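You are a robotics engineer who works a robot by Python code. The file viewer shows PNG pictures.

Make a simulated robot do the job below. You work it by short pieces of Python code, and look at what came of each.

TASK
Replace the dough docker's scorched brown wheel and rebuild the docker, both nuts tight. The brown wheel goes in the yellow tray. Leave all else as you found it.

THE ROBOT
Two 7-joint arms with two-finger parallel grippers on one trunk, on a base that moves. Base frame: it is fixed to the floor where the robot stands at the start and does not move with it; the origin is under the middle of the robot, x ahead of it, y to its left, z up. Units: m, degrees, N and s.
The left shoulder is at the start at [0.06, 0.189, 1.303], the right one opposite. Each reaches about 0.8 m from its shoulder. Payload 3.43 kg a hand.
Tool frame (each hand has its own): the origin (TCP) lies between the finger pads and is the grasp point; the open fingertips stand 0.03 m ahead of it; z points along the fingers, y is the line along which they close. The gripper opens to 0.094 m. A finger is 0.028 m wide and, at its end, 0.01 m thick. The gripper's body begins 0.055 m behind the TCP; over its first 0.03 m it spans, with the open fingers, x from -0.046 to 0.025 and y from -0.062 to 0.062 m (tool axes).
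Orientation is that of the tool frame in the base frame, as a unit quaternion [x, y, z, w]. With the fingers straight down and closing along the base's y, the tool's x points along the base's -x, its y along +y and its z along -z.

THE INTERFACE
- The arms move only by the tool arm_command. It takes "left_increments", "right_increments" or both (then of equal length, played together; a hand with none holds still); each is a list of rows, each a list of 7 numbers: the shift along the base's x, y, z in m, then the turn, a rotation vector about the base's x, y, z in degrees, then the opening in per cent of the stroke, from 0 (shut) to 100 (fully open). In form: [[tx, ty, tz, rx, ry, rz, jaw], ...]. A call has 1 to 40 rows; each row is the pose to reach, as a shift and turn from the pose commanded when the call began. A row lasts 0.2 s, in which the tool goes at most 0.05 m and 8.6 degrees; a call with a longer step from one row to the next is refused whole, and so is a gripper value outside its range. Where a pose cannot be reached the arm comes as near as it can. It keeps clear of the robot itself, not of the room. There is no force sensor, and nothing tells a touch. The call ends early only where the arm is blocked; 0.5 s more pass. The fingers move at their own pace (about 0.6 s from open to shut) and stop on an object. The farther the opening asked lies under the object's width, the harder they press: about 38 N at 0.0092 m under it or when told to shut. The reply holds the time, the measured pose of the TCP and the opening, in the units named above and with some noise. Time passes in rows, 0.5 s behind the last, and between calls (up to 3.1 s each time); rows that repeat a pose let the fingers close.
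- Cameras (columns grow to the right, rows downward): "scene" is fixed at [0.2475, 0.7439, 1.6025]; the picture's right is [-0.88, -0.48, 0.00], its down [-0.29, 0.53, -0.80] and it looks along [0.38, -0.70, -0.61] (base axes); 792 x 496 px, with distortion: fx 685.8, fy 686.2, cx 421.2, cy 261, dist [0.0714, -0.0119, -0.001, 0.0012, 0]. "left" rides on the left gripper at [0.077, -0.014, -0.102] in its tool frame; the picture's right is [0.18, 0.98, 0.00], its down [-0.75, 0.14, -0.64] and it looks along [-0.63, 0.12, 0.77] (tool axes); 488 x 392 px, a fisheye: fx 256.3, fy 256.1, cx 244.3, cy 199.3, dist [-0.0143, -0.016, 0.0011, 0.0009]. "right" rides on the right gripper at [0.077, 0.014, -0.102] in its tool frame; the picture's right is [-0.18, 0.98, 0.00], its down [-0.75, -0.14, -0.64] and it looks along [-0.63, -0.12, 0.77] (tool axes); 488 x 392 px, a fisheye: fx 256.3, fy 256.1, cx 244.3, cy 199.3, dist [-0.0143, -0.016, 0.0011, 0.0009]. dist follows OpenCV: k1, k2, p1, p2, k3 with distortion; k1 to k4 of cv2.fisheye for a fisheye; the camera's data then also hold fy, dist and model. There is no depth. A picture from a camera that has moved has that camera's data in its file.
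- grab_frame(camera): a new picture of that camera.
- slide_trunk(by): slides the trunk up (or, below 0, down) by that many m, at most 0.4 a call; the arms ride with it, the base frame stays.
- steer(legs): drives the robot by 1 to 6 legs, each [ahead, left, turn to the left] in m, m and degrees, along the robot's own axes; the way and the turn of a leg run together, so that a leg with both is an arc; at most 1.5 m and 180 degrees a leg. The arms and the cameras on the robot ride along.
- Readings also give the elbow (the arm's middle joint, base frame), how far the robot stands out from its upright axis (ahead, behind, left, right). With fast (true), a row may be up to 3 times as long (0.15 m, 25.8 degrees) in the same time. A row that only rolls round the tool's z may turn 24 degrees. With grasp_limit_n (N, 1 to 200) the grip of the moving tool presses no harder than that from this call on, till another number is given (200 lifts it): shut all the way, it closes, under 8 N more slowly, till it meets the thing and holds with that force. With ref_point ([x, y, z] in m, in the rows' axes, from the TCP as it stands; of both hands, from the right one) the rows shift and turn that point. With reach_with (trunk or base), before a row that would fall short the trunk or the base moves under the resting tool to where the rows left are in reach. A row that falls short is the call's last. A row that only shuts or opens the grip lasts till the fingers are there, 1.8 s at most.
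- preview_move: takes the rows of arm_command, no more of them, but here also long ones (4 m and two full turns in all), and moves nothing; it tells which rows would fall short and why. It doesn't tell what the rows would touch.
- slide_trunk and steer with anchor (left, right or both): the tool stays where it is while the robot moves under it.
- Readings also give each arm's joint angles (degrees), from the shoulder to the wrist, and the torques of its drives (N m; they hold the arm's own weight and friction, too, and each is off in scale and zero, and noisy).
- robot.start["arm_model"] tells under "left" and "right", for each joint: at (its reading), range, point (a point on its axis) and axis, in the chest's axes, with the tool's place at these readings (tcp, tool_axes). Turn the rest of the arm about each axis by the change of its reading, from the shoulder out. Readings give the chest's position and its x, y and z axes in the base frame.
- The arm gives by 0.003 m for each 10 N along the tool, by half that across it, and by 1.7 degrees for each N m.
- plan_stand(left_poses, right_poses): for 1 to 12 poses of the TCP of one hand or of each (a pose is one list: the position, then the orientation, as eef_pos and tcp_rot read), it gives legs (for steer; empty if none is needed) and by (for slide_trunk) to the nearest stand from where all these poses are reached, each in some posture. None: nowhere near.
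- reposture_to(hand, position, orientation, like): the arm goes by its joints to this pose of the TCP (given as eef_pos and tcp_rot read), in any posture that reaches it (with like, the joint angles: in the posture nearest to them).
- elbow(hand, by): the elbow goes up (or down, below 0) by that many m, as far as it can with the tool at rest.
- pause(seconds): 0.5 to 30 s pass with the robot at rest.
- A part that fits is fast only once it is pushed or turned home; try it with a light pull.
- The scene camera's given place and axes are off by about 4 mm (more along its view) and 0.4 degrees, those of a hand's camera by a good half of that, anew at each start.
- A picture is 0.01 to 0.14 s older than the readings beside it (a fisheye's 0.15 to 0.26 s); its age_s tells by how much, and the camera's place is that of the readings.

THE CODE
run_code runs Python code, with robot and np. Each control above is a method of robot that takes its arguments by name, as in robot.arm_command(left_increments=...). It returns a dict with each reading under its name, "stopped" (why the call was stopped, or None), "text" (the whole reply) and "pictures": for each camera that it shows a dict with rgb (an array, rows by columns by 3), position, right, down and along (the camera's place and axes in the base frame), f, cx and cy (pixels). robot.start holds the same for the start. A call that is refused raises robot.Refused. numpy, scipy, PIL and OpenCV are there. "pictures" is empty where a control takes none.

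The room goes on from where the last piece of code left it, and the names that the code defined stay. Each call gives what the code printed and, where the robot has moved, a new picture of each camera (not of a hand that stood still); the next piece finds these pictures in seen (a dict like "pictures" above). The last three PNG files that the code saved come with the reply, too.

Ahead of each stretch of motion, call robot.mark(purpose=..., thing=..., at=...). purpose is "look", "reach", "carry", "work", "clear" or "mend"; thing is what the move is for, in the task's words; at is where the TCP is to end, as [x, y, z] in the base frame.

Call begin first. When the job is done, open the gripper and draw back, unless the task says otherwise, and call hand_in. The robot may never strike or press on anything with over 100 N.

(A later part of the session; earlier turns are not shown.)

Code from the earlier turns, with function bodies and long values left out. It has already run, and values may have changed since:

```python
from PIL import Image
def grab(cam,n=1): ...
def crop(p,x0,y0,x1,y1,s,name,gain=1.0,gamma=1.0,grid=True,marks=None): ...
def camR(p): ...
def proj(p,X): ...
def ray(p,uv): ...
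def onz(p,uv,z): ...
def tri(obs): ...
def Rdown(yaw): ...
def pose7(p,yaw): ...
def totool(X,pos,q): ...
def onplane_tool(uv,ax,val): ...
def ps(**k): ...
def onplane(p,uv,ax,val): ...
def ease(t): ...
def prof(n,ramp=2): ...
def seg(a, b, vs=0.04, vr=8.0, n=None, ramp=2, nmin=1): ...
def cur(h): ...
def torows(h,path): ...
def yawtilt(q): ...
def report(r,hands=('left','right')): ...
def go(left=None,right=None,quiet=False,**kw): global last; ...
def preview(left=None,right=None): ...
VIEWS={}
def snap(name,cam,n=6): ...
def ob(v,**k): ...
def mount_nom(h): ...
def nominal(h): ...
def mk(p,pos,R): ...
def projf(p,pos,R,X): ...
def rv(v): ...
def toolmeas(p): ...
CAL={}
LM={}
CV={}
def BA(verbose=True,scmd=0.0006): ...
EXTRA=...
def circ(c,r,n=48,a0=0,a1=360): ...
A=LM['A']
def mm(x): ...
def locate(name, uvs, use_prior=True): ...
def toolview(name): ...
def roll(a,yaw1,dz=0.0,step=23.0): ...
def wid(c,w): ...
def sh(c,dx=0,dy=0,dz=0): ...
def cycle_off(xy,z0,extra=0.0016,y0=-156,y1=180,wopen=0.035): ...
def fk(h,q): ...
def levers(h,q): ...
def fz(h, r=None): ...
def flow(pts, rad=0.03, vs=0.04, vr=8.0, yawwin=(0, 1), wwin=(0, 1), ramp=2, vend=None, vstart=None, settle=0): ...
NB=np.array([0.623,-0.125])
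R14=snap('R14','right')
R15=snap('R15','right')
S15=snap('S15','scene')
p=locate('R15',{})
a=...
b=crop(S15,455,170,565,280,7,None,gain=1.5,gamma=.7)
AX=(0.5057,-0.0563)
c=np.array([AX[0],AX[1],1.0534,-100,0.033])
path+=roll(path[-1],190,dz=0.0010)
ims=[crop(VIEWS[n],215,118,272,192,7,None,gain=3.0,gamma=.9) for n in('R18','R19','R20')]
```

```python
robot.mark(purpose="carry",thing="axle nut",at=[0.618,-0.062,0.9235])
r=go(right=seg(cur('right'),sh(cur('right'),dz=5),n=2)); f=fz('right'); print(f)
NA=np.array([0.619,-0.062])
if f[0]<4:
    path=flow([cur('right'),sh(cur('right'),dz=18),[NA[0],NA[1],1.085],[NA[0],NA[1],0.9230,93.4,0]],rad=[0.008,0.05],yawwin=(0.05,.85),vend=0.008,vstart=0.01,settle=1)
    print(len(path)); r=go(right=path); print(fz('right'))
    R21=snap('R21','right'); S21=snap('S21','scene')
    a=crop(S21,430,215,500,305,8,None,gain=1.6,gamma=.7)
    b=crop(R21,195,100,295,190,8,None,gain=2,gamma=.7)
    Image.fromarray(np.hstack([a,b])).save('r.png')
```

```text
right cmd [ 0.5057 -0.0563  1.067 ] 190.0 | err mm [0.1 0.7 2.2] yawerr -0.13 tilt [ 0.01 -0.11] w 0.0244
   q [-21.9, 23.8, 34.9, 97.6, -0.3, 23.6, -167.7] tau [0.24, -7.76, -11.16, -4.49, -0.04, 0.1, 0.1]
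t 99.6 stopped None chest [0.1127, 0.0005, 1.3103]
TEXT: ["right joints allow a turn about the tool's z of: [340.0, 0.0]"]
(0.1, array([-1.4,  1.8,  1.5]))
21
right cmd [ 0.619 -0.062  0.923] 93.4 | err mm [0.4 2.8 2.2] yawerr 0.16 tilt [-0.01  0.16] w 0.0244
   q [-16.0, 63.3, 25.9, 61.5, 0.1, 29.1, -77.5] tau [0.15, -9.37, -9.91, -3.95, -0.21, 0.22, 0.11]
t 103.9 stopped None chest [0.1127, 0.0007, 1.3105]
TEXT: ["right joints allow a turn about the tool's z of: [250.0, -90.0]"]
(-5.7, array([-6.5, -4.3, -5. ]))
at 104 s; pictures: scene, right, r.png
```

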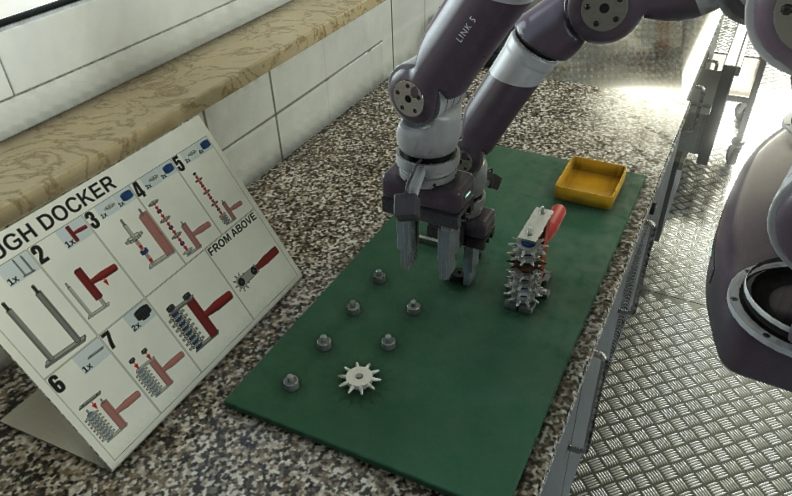

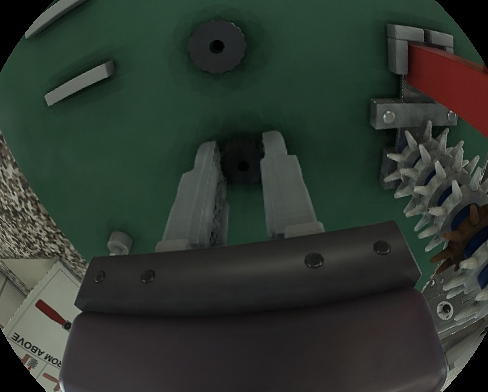

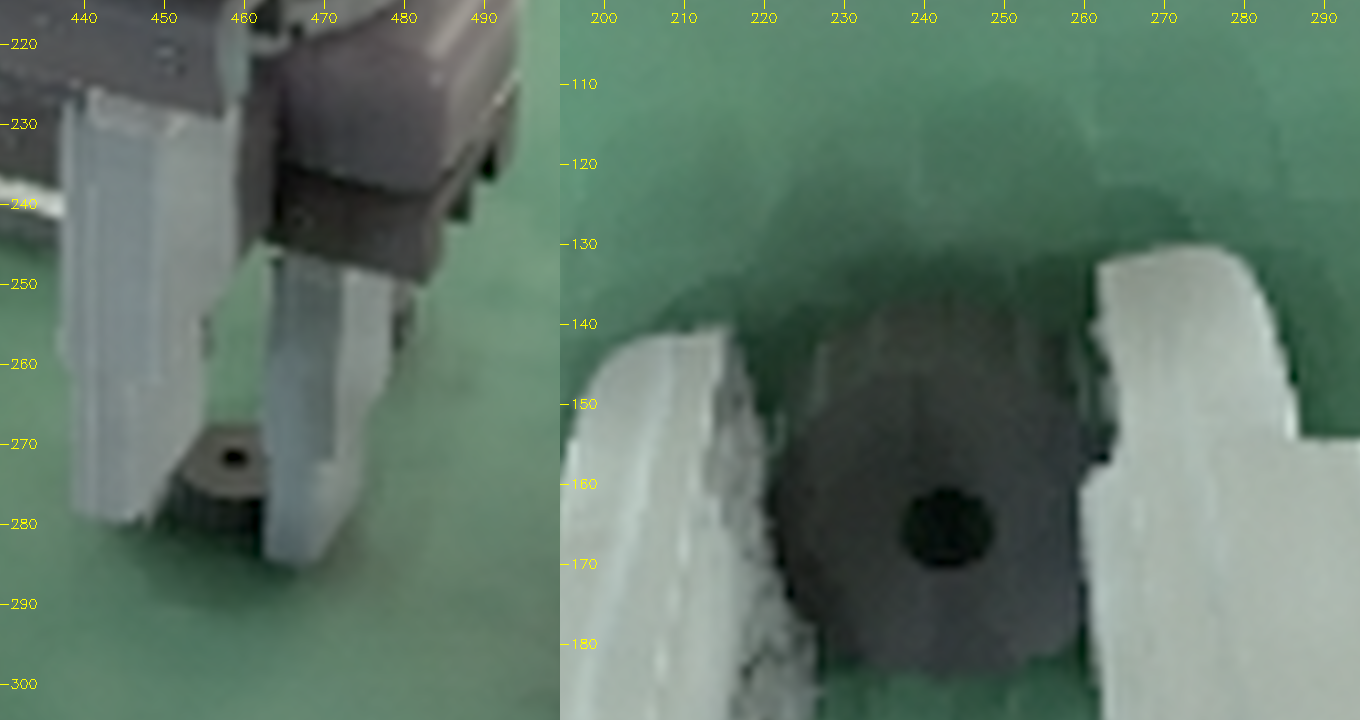

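```python
p=locate('R21',{'scrF':(388.5,116.8,.7),'scrN':(452.3,116.8,1.0)})
ax=np.array([A[0],A[1]])
def C3(z): return np.array([ax[0],ax[1],z])
crop(p,360,90,488,340,5,'r.png',gain=2,gamma=.7,marks=[(proj(p,[C3(z) for z in np.arange(.89,1.04,.01)]),(255,0,0))])
p=CV['S0']
a=crop(S21,500,195,562,320,9,None,gain=1.3,gamma=.7)
b=crop(R21,30,10,260,110,4,None,gain=2,gamma=.7); c=crop(R14,40,75,270,200,4,None,gain=2,gamma=.7); d=crop(R15,340,95,455,150,4,None,gain=2,gamma=.7)
pad=np.zeros((a.shape[0],920,3),np.uint8); pad[:400]=b; pad[400:900]=c; pad[900:1120,:460]=d
Image.fromarray(np.hstack([a,pad])).save('s.png')
```

```text
R21 tcp [ 0.6186 -0.062   0.9249] tcp-cmd [-0.36 -0.04  1.9 ] d [-0.37 -1.95 -0.42 -0.01 -0.01  0.05] res [ 0.1 -0.7  1.4 -2.7]
at 104 s; pictures: r.png, s.png
```

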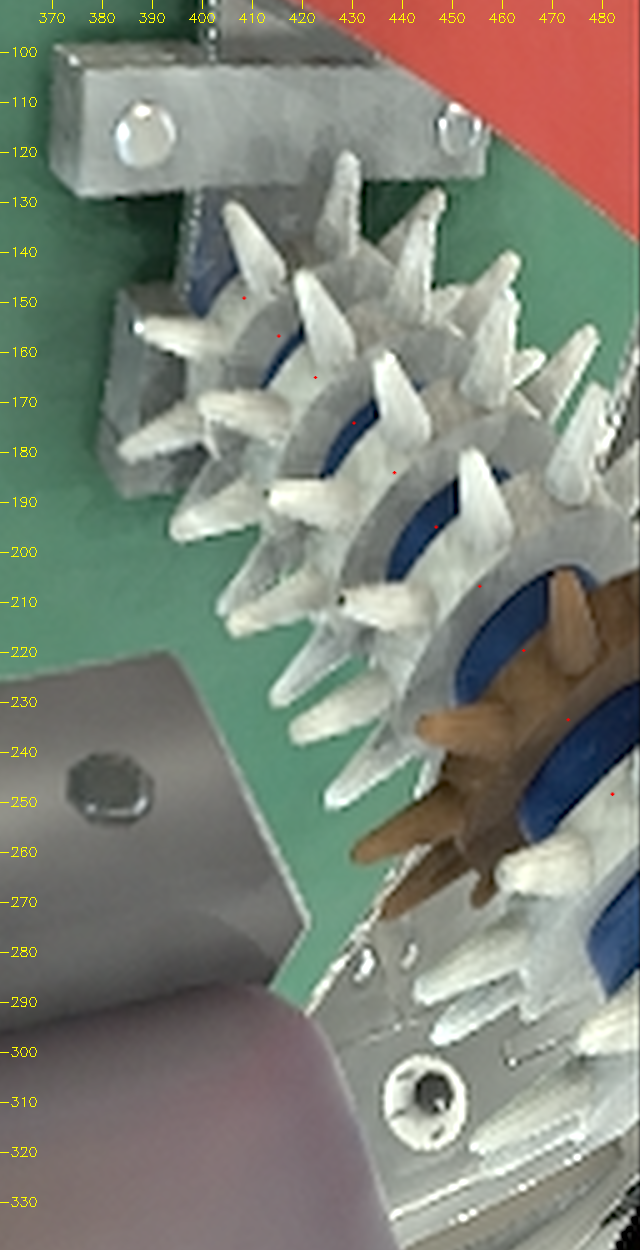

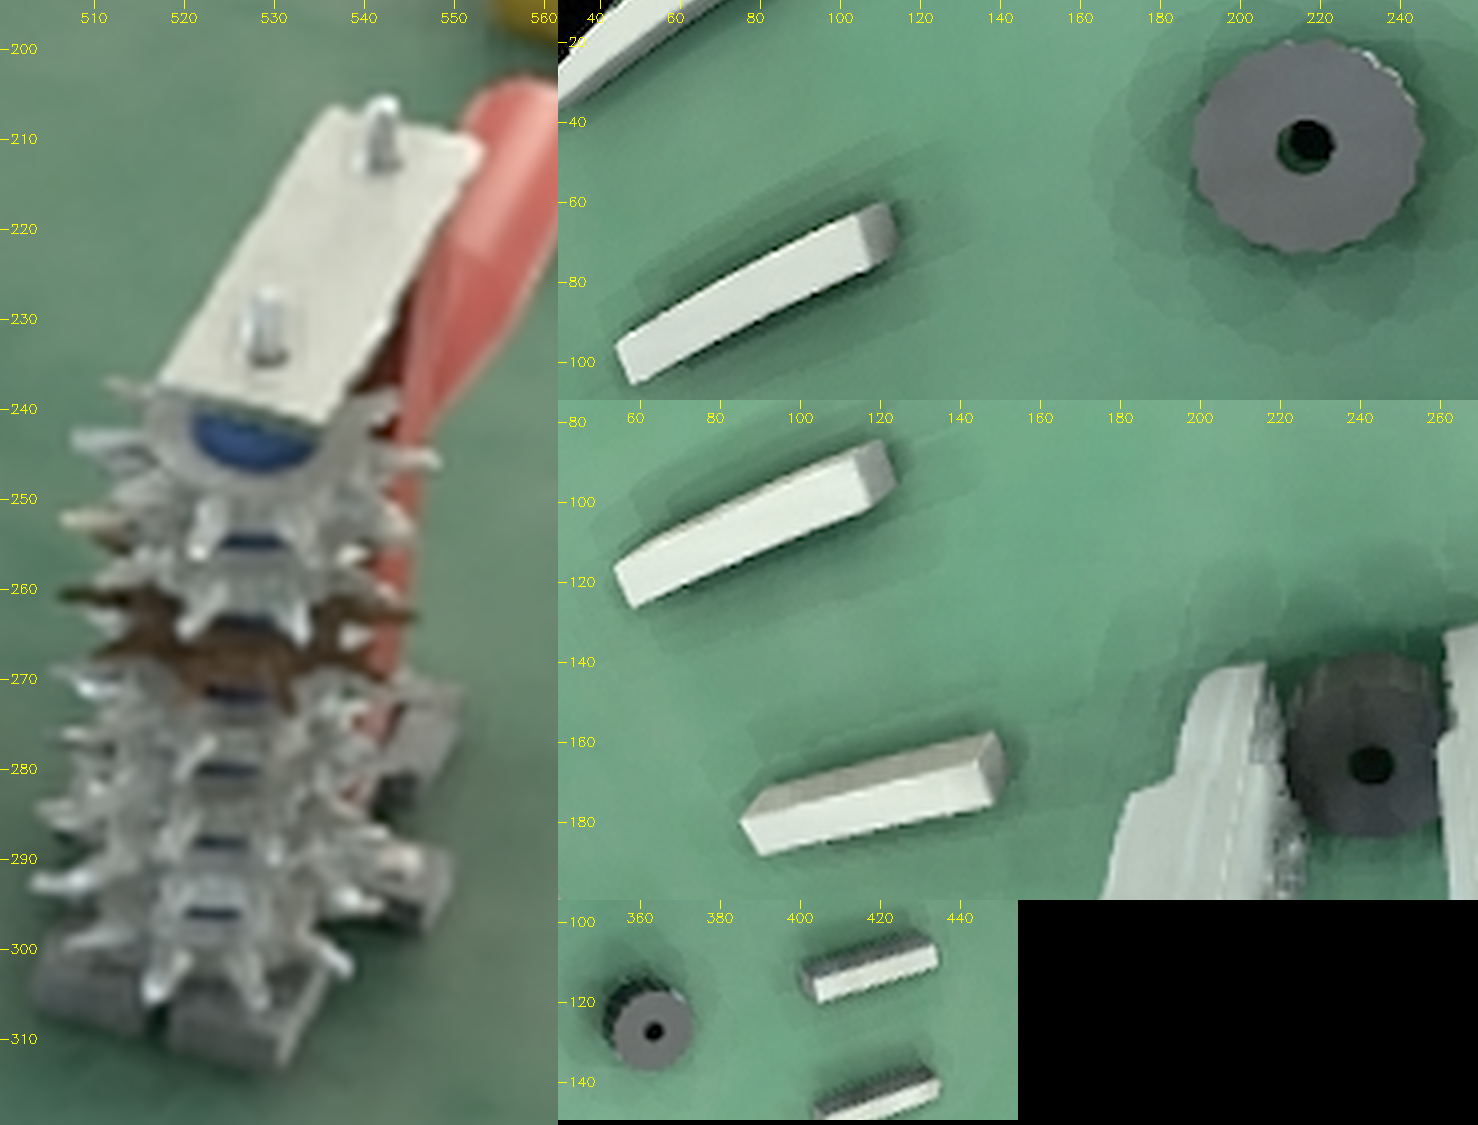

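```python
VIEWS['R14']['free']=False; VIEWS['R21']['free']=False
ob('R14',bar2n=(115.5,95.7),bar2f=(56,121),bar1n=(146.5,170.3),bar1f=(87.5,183.5),scrF=(376.3,204,1),NB=(243,165.8,.4))
ob('R21',bar1n=(105.7,69.7),bar1f=(46,100.5),NB=(216.3,46,.3),scrF=(388.5,116.5,.6),scrN=(451.5,115.3,.6),NA=(242.7,165.7,.3))
ob('R15',NB=(363.3,127.3,.3),bar1n=(404,117.7,.5),bar1f=(433.8,108.2,.5))
ob('S15',NB=(473.8,250.3,.3)); ob('S21',NA=(458.7,271.7,.3))
ob('R4',A=(133.6,144,.3),B=(243.6,164.3,.3),scrF=(220,63.5,.8),scrN=(208.8,110.7,.6),pcBf=(273.3,137,.7))
EXTRA+= [lambda D:(D['NA'][2]-D['NB'][2])/2e-4, lambda D:(D['scrF'][2]-D['scrN'][2])/2e-4]
BA(1)
A=LM['A'];B=LM['B']
p=CV['R21']
# spike tips in R21 (the one pointing to +x,-y side): intersect with cylinder r=0.03
def oncyl(p,uv,c,r,far=False):
    d=ray(p,uv)[0]; o=p['position']; m=o[:2]-c[:2]; a=d[:2]@d[:2]; b=m@d[:2]; disc=b*b-a*(m@m-r*r)
    t=(-b+(1 if far else -1)*np.sqrt(max(disc,0)))/a; X=o+t*d; return X[2].round(4),np.degrees(np.arctan2(X[1]-c[1],X[0]-c[0])).round(1)
for uv in [(387.5,155),(400.5,170),(413.5,189),(428,209.5),(444.5,235.5),(460.5,264.5),(405.5,131),(420,145),(436,161),(453.5,180.5),(472,204.5)]: print(uv,oncyl(p,uv,A,.0295))
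```

```text
cost 63.070159302680835 n 338 162
scene [-3.0966 -4.9133 -4.4441  0.0949 -0.4056  0.0094] 
left [-0.0424  2.5383 -1.6799 -0.1404 -0.0251 -0.2124] [0.4995 0.4239 1.278  0.1213 0.1261 0.121 ] 
right [-2.5892  0.0005  0.7617 -0.0695 -0.1551  0.0453] [0.4421 0.2809 1.2706 0.08   0.109  0.0908] 
tip [-0.3776  0.4085  0.2575] [0.4195 0.2309 1.4403] 
off {'left': array([ 0.3176,  0.2003, -0.5066]), 'right': array([-0.289 ,  0.7428,  0.7905])}
L0 d [-0.09  0.01  0.24  0.    0.    0.  ] tcp-cmd [ 0.4  0.2 -0.8]
L1 d [ 0.54  0.33 -0.34 -0.   -0.03 -0.01] tcp-cmd [ 1.1 -0.1  0.3]
L2 d [ 1.16  0.63  0.54  0.03 -0.01  0.02] tcp-cmd [-0.7  0.5 -0.9]
R0 d [-0.41  0.15  0.55  0.01 -0.   -0.01] tcp-cmd [0.2 0.6 0.1]
R1 d [ 0.38 -0.25  0.19 -0.03 -0.   -0.01] tcp-cmd [0.6 0.1 0.2]
R14 d [-0.75 -0.28 -0.4   0.    0.    0.  ] tcp-cmd [-1.5 -1.2  2.6]
R15 d [-0.21 -0.21 -0.46  0.01  0.    0.01] tcp-cmd [-0.   1.3  1.2]
R2 d [ 0.55  0.41 -0.64 -0.   -0.04  0.02] tcp-cmd [-0.1  1.3  1.5]
R21 d [-0.99 -1.04 -0.43  0.    0.01 -0.  ] tcp-cmd [-1.   0.9  1.9]
R3 d [-0.33 -0.38  0.06  0.    0.01 -0.  ] tcp-cmd [-1.5  0.5  0.9]
R4 d [ 0.29  0.54  0.88  0.01  0.   -0.  ] tcp-cmd [-1.5  0.7  0.9]
A [ 0.5055 -0.0539  1.0378] [0.29 0.33 1.31]
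B [ 0.5092 -0.1158  1.0377] [0.29 0.3  1.31]
NA [ 0.6183 -0.0612  0.9077] [0.42 0.47 1.45]
NB [ 0.6216 -0.1264  0.9077] [0.4  0.36 1.45]
a2 [0.7272 0.0884 0.9143] [0.92 0.83 1.57]
a3 [0.7216 0.1737 0.9143] [0.95 0.89 1.58]
a4 [0.7164 0.2578 0.9143] [0.98 0.97 1.58]
b1 [0.6452 0.0441 0.9143] [0.71 0.7  1.57]
b2 [0.6395 0.1287 0.9143] [0.69 0.7  1.57]
bar1f [ 0.729  -0.126   0.9038] [0.77 0.46 1.5 ]
bar1n [ 0.6798 -0.1288  0.9039] [0.58 0.41 1.5 ]
bar2f [ 0.7317 -0.1755  0.9039] [0.87 0.54 1.51]
bar2n [ 0.6828 -0.178   0.9039] [0.64 0.49 1.51]
matFL [0.7795 0.3187 0.8917] [2.41 1.77 3.56]
matNR [ 0.4335 -0.5347  0.893 ] [1.44 3.57 3.34]
pcAf [ 0.5191 -0.0393  1.0242] [0.52 0.56 1.43]
pcAn [ 0.4905 -0.0407  1.0242] [0.75 0.81 1.43]
pcBf [ 0.524  -0.1289  1.0241] [0.41 0.43 1.44]
pcBn [ 0.496  -0.1307  1.0241] [0.52 0.7  1.44]
post [ 0.7392 -0.2999  0.9337] [2.52 3.25 3.23]
scrF [ 0.5334 -0.0837  0.9033] [0.44 0.41 1.46]
scrN [ 0.481  -0.0868  0.9033] [0.46 0.43 1.46]
spare [0.6345 0.2135 0.913 ] [0.71 0.73 1.63]
(387.5, 155) (np.float64(0.91), np.float64(-16.2))
(400.5, 170) (np.float64(0.9263), np.float64(-17.4))
(413.5, 189) (np.float64(0.942), np.float64(-16.4))
(428, 209.5) (np.float64(0.9573), np.float64(-16.8))
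(444.5, 235.5) (np.float64(0.9736), np.float64(-17.2))
(460.5, 264.5) (np.float64(0.9893), np.float64(-17.5))
(405.5, 131) (np.float64(0.9092), np.float64(-52.4))
(420, 145) (np.float64(0.9254), np.float64(-52.4))
(436, 161) (np.float64(0.941), np.float64(-53.0))
(453.5, 180.5) (np.float64(0.9567), np.float64(-53.3))
(472, 204.5) (np.float64(0.9726), np.float64(-53.0))
at 104 s; pictures: none, as the robot has not moved
```

```python
robot.mark(purpose="reach",thing="top plate",at=[0.5073,-0.085,1.0425])
c=wid(sh(cur('right'),dz=1.0),0.040)
PL=np.array([0.5074,-0.0857])
path=[wid(cur('right'),0.040)]+flow([c,[NA[0],NA[1],1.080],[PL[0],PL[1],1.080],[PL[0],PL[1],1.0415,93.4,0.042]],rad=[0.05,0.02],vend=0.01,settle=1)
print(len(path)); r=go(right=path); print(fz('right'))
R22=snap('R22','right'); S22=snap('S22','scene')
p=locate('R22',{})
pc=[LM[k] for k in('pcAf','pcAn','pcBn','pcBf')]
a=crop(p,190,40,310,240,5,None,gain=1.6,gamma=.7,marks=[(proj(p,np.vstack([np.linspace(pc[i-1],pc[i],20) for i in range(4)]+[circ(B-mm(2),.003,10),circ(A-mm(2),.003,10)])),(255,0,0)),(proj(toolview('R22'),[[0,0,.0185]]),(0,255,0))])
b=crop(S22,495,170,570,270,10,None,gain=1.5,gamma=.7)
Image.fromarray(np.hstack([a,b])).save('r.png')
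```

```text
14
right cmd [ 0.5074 -0.0857  1.0415] 93.4 | err mm [-0.1  1.   1.5] yawerr 0.09 tilt [0. 0.] w 0.0414
   q [-17.4, 25.8, 37.9, 96.8, -0.6, 19.2, -75.5] tau [0.25, -8.25, -10.17, -3.89, -0.07, 0.0, 0.12]
t 107.2 stopped None chest [0.1129, 0.0004, 1.3103]
TEXT: ["right joints allow a turn about the tool's z of: [240.0, -90.0]"]
(-0.3, array([ 0. , -0.7, -0.1]))
R22 tcp [ 0.5073 -0.0847  1.0425] tcp-cmd [-0.14  0.98  0.98] d [0. 0. 0. 0. 0. 0.] res
at 107 s; pictures: scene, right, r.png
```

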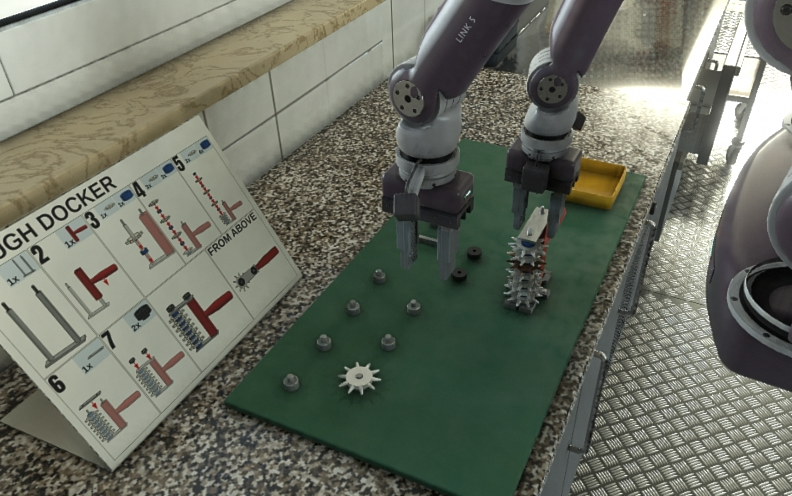

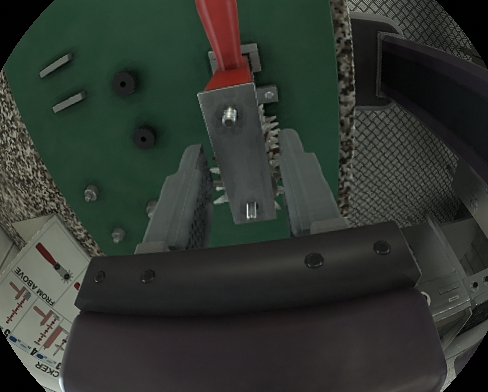

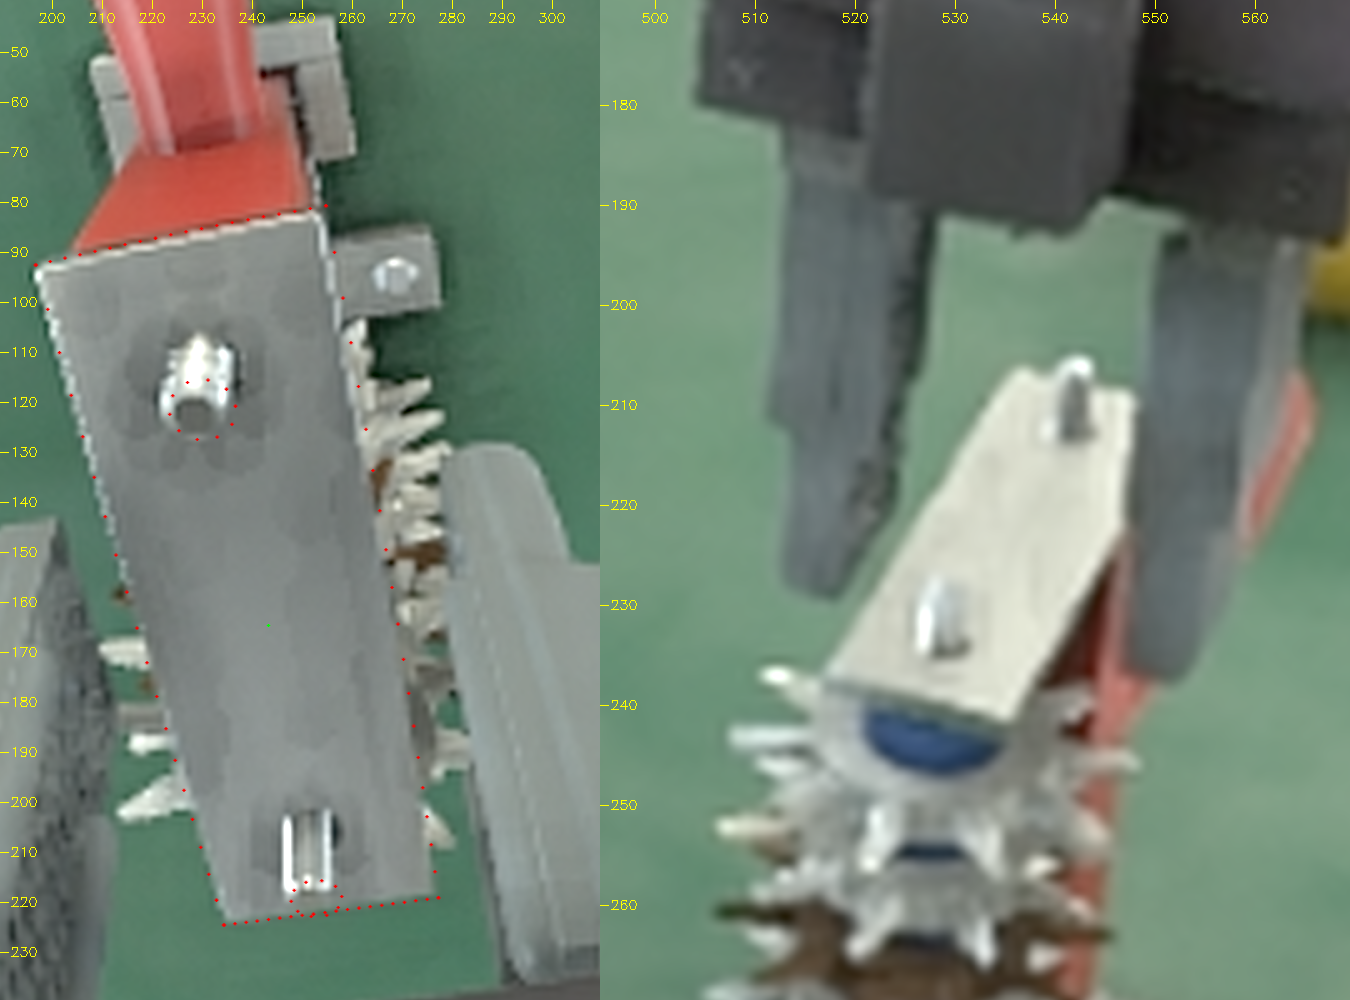

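```python
robot.mark(purpose="carry",thing="top plate",at=[0.701,-0.152,0.926])
c=cur('right')
r=go(right=[wid(c,0.034),wid(c,0),wid(c,0)],grasp_limit_n=25); print(fz('right'))
R23=snap('R23','right')
r=go(right=seg(cur('right'),sh(cur('right'),dz=24),n=5)+[sh(cur('right'),dz=24)]); print(fz('right'))
R24=snap('R24','right'); S24=snap('S24','scene')
a=crop(R23,190,60,300,235,5,None,gain=1.6,gamma=.7); b=crop(R24,190,60,300,235,5,None,gain=1.6,gamma=.7); c=crop(S24,500,175,570,262,10,None,gain=1.5,gamma=.7)
Image.fromarray(np.hstack([a[:870],b[:870],c])).save('r.png')
```

```text
right cmd [ 0.5074 -0.0857  1.0415] 93.4 | err mm [-0.1  1.3  1.9] yawerr 0.09 tilt [-0.16 -0.17] w 0.0272
   q [-17.4, 25.9, 37.8, 96.7, -0.5, 19.6, -75.6] tau [-0.36, -7.95, -10.93, -3.94, -0.03, 0.13, 0.11]
t 108.6 stopped None chest [0.1129, 0.0003, 1.3103]
TEXT: ["right joints allow a turn about the tool's z of: [240.0, -90.0]"]
(0.3, array([-0.8,  2. ,  0.4]))
right cmd [ 0.5074 -0.0857  1.0655] 93.4 | err mm [ 0.9 -0.4  1. ] yawerr 0.09 tilt [-0.16 -0.17] w 0.0272
   q [-17.2, 22.4, 36.4, 98.6, -0.4, 22.5, -75.9] tau [0.03, -8.06, -11.06, -4.22, -0.02, -0.02, 0.1]
t 110.1 stopped None chest [0.113, 0.0004, 1.3103]
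TEXT: ["right joints allow a turn about the tool's z of: [240.0, -90.0]"]
(0.8, array([0.2, 1.9, 0.3]))
at 110 s; pictures: scene, right, r.png
```

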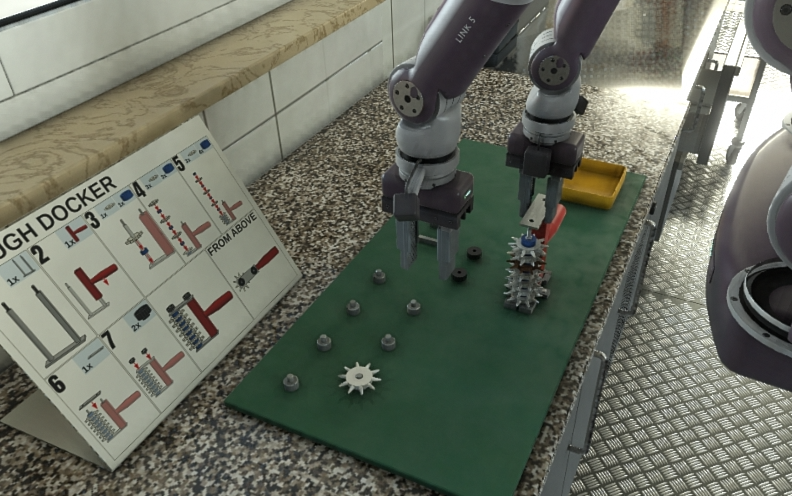

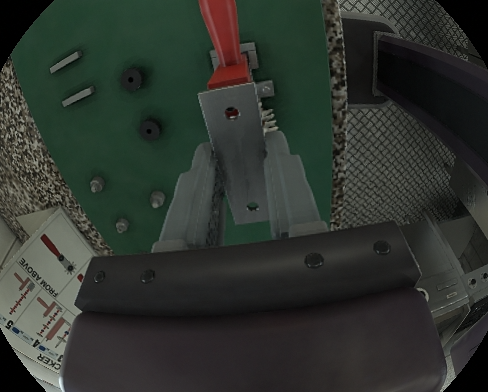

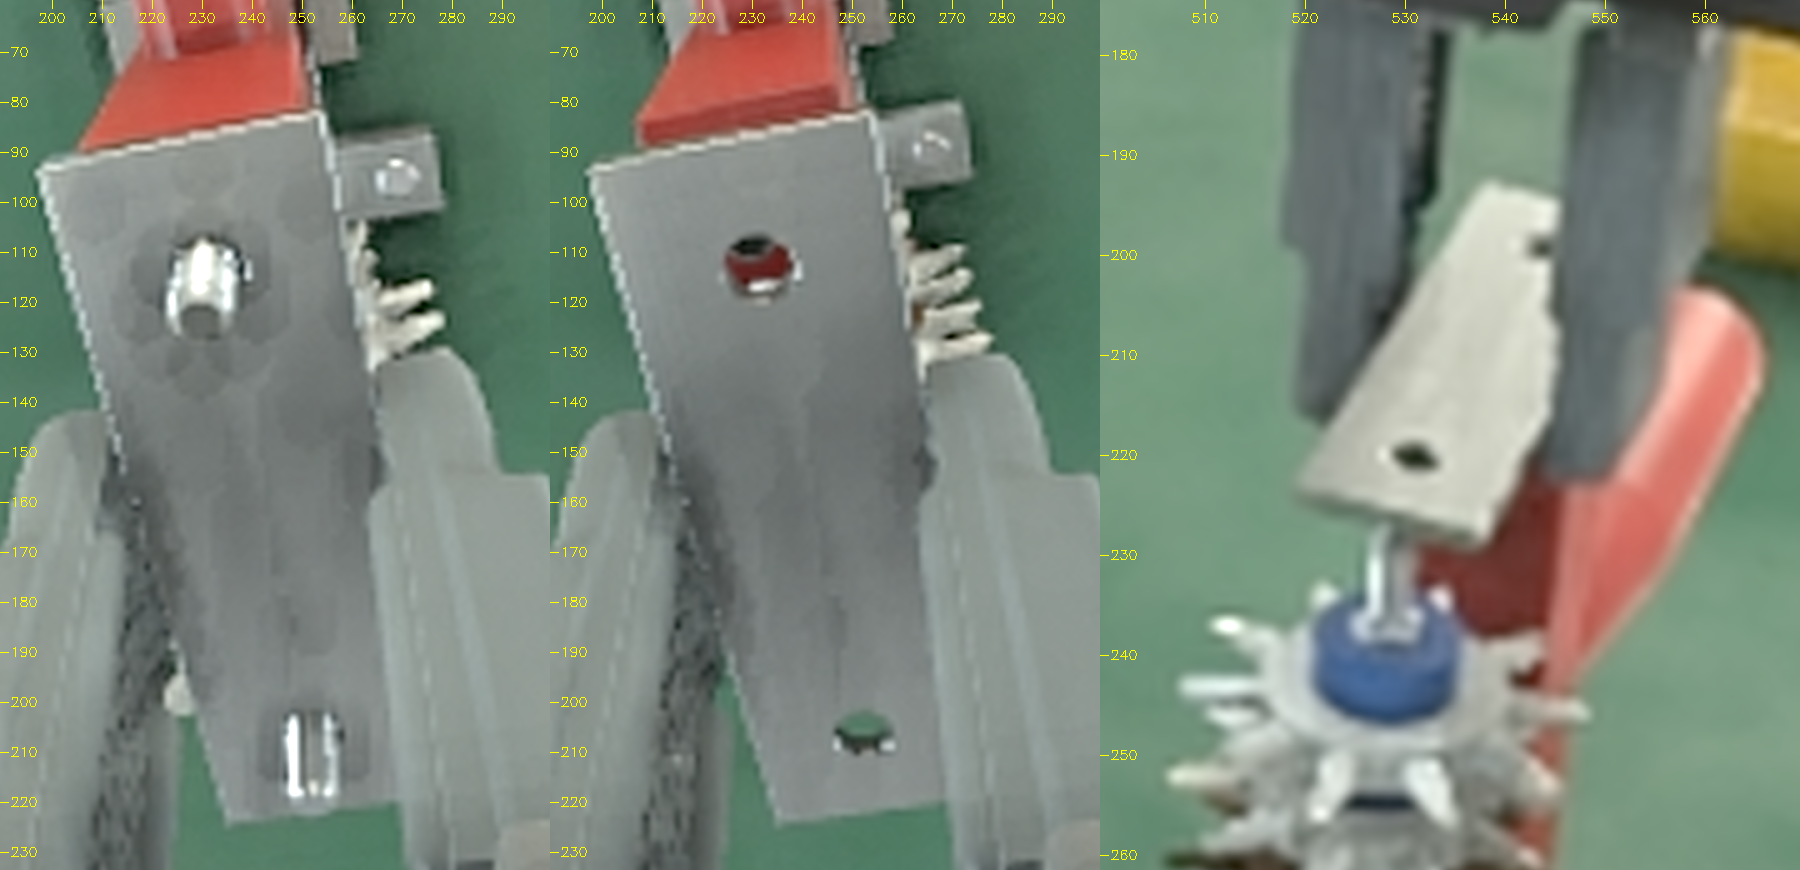

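```python
RS=np.array([0.7015,-0.1528])
path=flow([cur('right'),[RS[0],RS[1],1.068],[RS[0],RS[1],0.9245,93.4,0]],rad=0.07,vend=0.008,settle=1)
preview(right=path)
r=go(right=path); print(fz('right'))
R25=snap('R25','right'); S25=snap('S25','scene')
a=crop(R25,150,60,340,235,5,None,gain=1.6,gamma=.7)
Image.fromarray(a).save('r.png')
```

```text
every row is in reach
right cmd [ 0.7015 -0.1528  0.9245] 93.4 | err mm [-1.3 -0.3  1.4] yawerr 0.09 tilt [-0.08 -0.08] w 0.0272
   q [-4.0, 78.8, 13.8, 42.3, -0.2, 44.9, -89.3] tau [-0.47, -11.25, -11.88, -5.53, 0.21, -0.02, 0.05]
t 113.2 stopped None chest [0.1135, -0.001, 1.3102]
TEXT: ["right joints allow a turn about the tool's z of: [260.0, -80.0]"]
(-3.8, array([-5.4, -1.4, -1.9]))
at 113 s; pictures: scene, right, r.png
```

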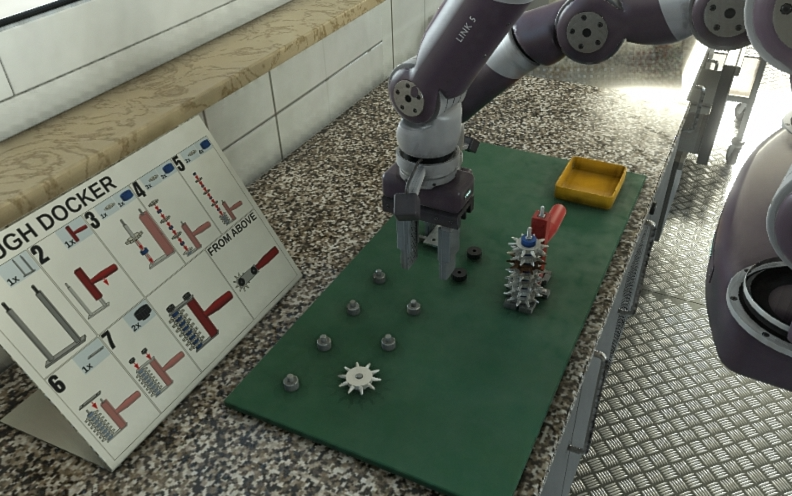

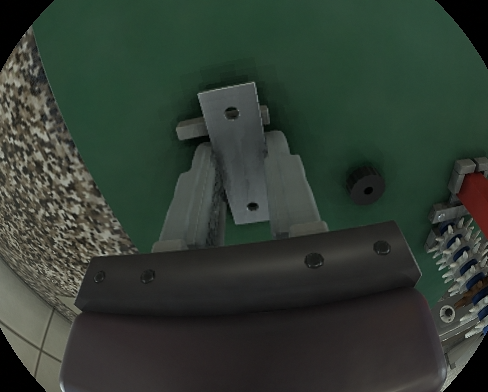

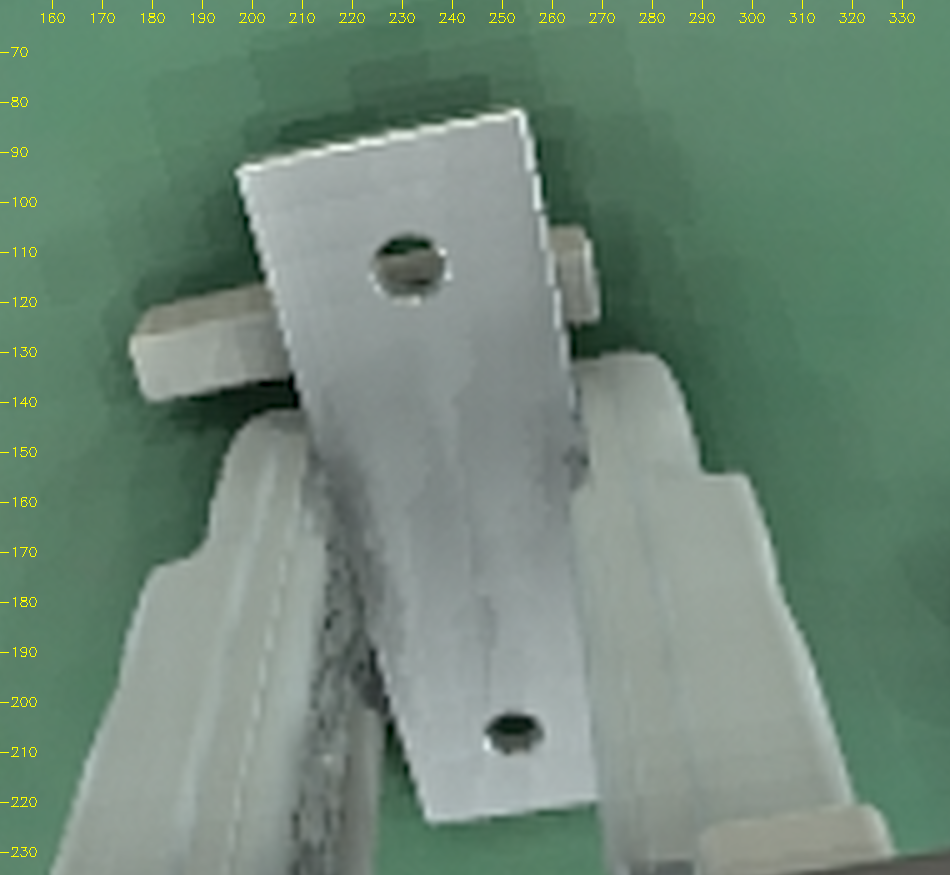

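```python
robot.mark(purpose="reach",thing="top spacer",at=[0.5055,-0.054,1.038])
c=wid(cur('right'),0.042)
Rp=[c]+flow([c,[RS[0],RS[1],1.03],[0.56,-0.27,1.085,91,0.074]],rad=0.05,wwin=(.3,1))
Lp=[cur('left')]*4+flow([cur('left'),[0.5055,-0.054,1.11],[0.5055,-0.054,1.068,-89,0.036]],rad=0.04,settle=1)
print(len(Rp),len(Lp))
r=go(left=Lp,right=Rp)
L3=snap('L3','left',10); S26=snap('S26','scene'); R26=snap('R26','right')
p=locate('L3',{})
A=LM['A'];B=LM['B']
def C3(z,c=None): c=A if c is None else c; return np.array([c[0],c[1],z])
a=crop(p,190,70,310,215,7,None,gain=1.3,gamma=.8,marks=[(proj(p,np.vstack([circ(C3(1.0178),.011,30),circ(C3(1.0098),.018,40),circ(C3(1.036),.002,10),circ(C3(1.036,B),.002,10),circ(C3(1.0055),.030,60)])),(255,0,0))])
p=mk(S25,*CAL['sc'])
b=crop(p,500,195,560,279,12,None,gain=1.3,gamma=.8,marks=[(proj(p,np.vstack([circ(C3(1.0178),.011,30),circ(C3(1.0098),.011,30),circ(C3(1.0098),.018,40),circ(C3(1.036),.002,10),circ(C3(1.036,B),.002,10)])),(255,0,0))])
Image.fromarray(np.hstack([a[:1008],b])).save('r.png')
```

```text
11 14
left cmd [ 0.5055 -0.054   1.068 ] -89.0 | err mm [ 0.  -0.4  0.5] yawerr 0.13 tilt [0.16 0.33] w 0.0368
   q [-36.2, 31.3, 31.5, 85.8, -0.4, 31.2, -52.2] tau [-0.36, -16.79, -9.74, -2.58, 0.02, -0.04, -0.02]
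right cmd [ 0.56  -0.27   1.085] 91.0 | err mm [0.1 2.  1. ] yawerr 0.13 tilt [0. 0.] w 0.0742
   q [11.3, 26.4, 32.2, 90.1, -0.2, 31.2, -102.3] tau [-0.4, -8.85, -11.52, -4.89, -0.04, 0.12, 0.11]
t 117.3 stopped None chest [0.1133, -0.0012, 1.3102]
TEXT: ["left joints allow a turn about the tool's z of: [120.0, -220.0]", "right joints allow a turn about the tool's z of: [270.0, -70.0]"]
L3 tcp [ 0.5046 -0.0537  1.0683] tcp-cmd [-0.89  0.29  0.26] d [0. 0. 0. 0. 0. 0.] res
at 117 s; pictures: scene, right, left, r.png
```

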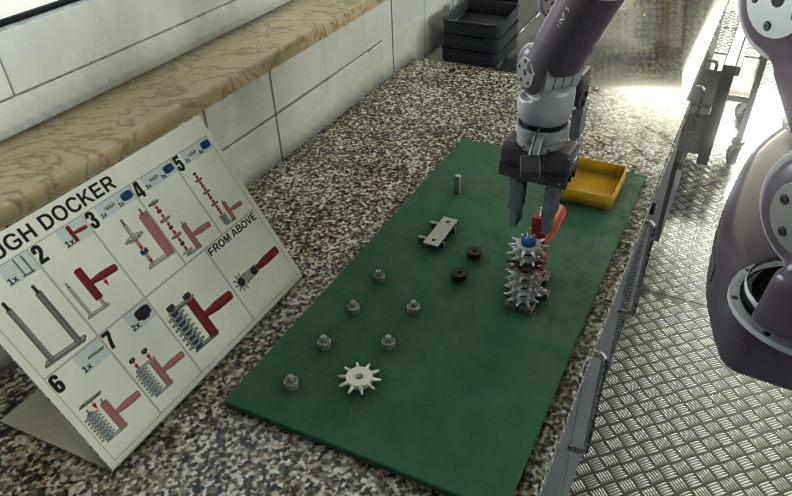

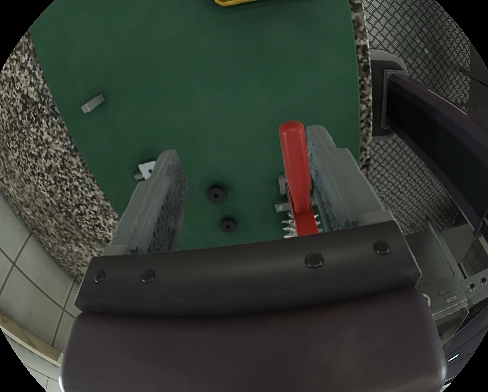

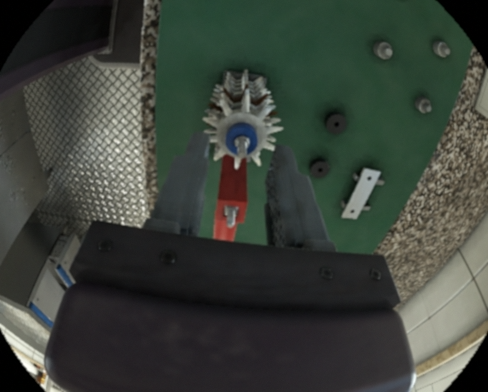

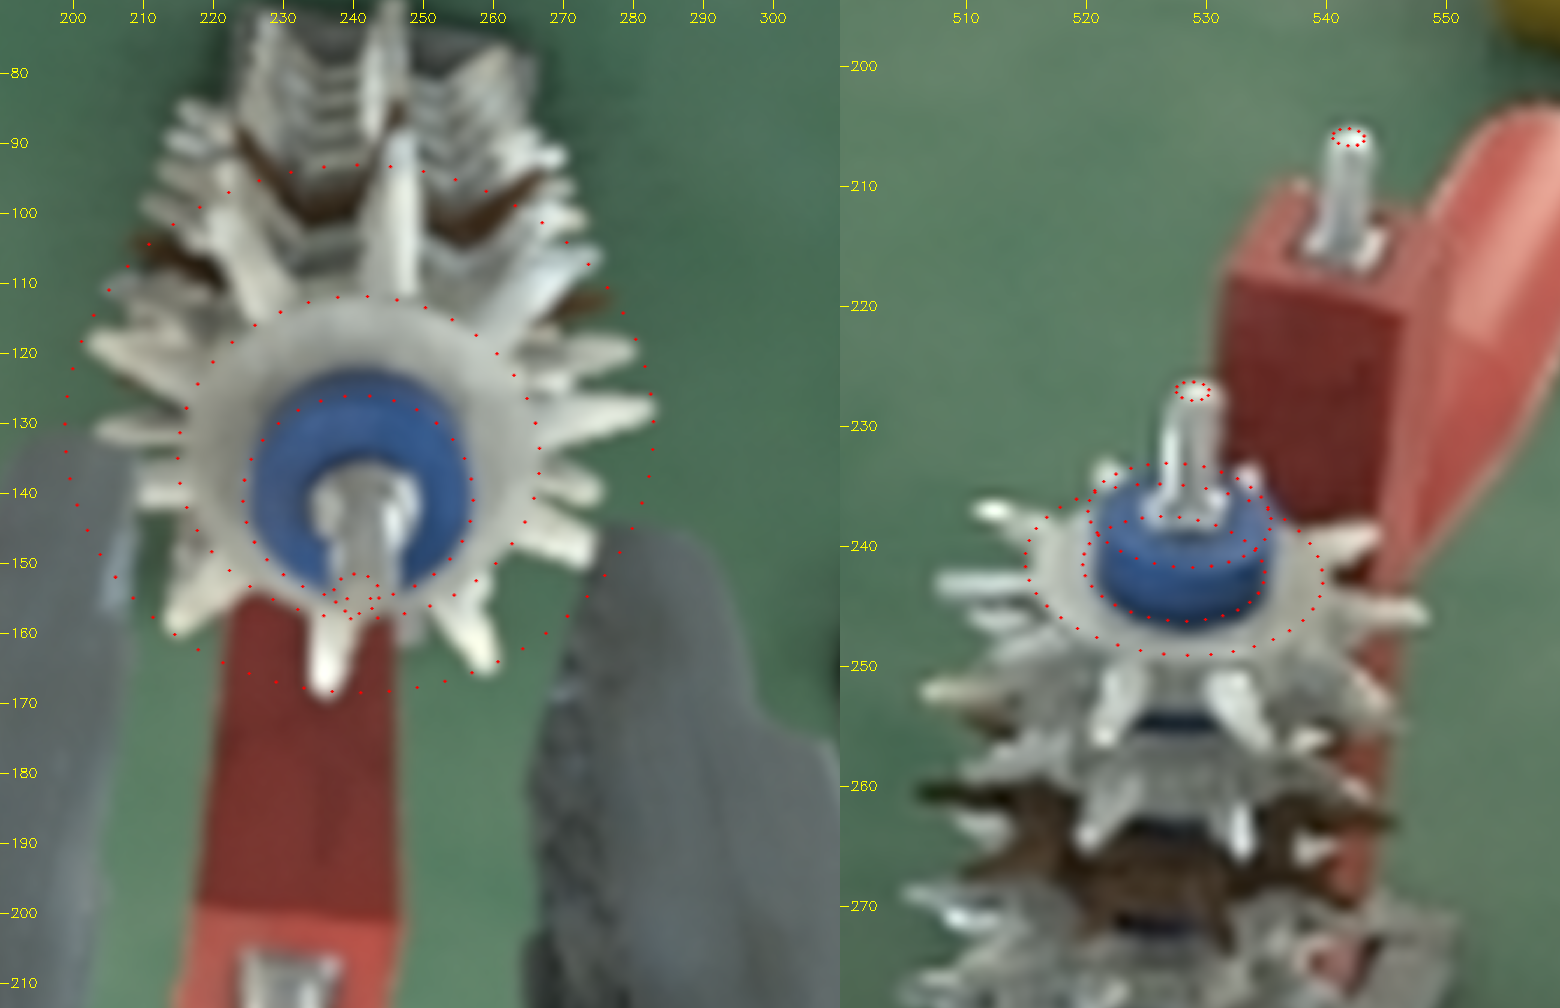

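```python
a=crop(L3,300,30,460,225,5,None,gain=1.6,gamma=.7); b=crop(S26,410,205,490,286,12,None,gain=1.3,gamma=.8)
Image.fromarray(np.hstack([a[:972],b])).save('r.png')
```

```text
at 117 s; pictures: r.png
```

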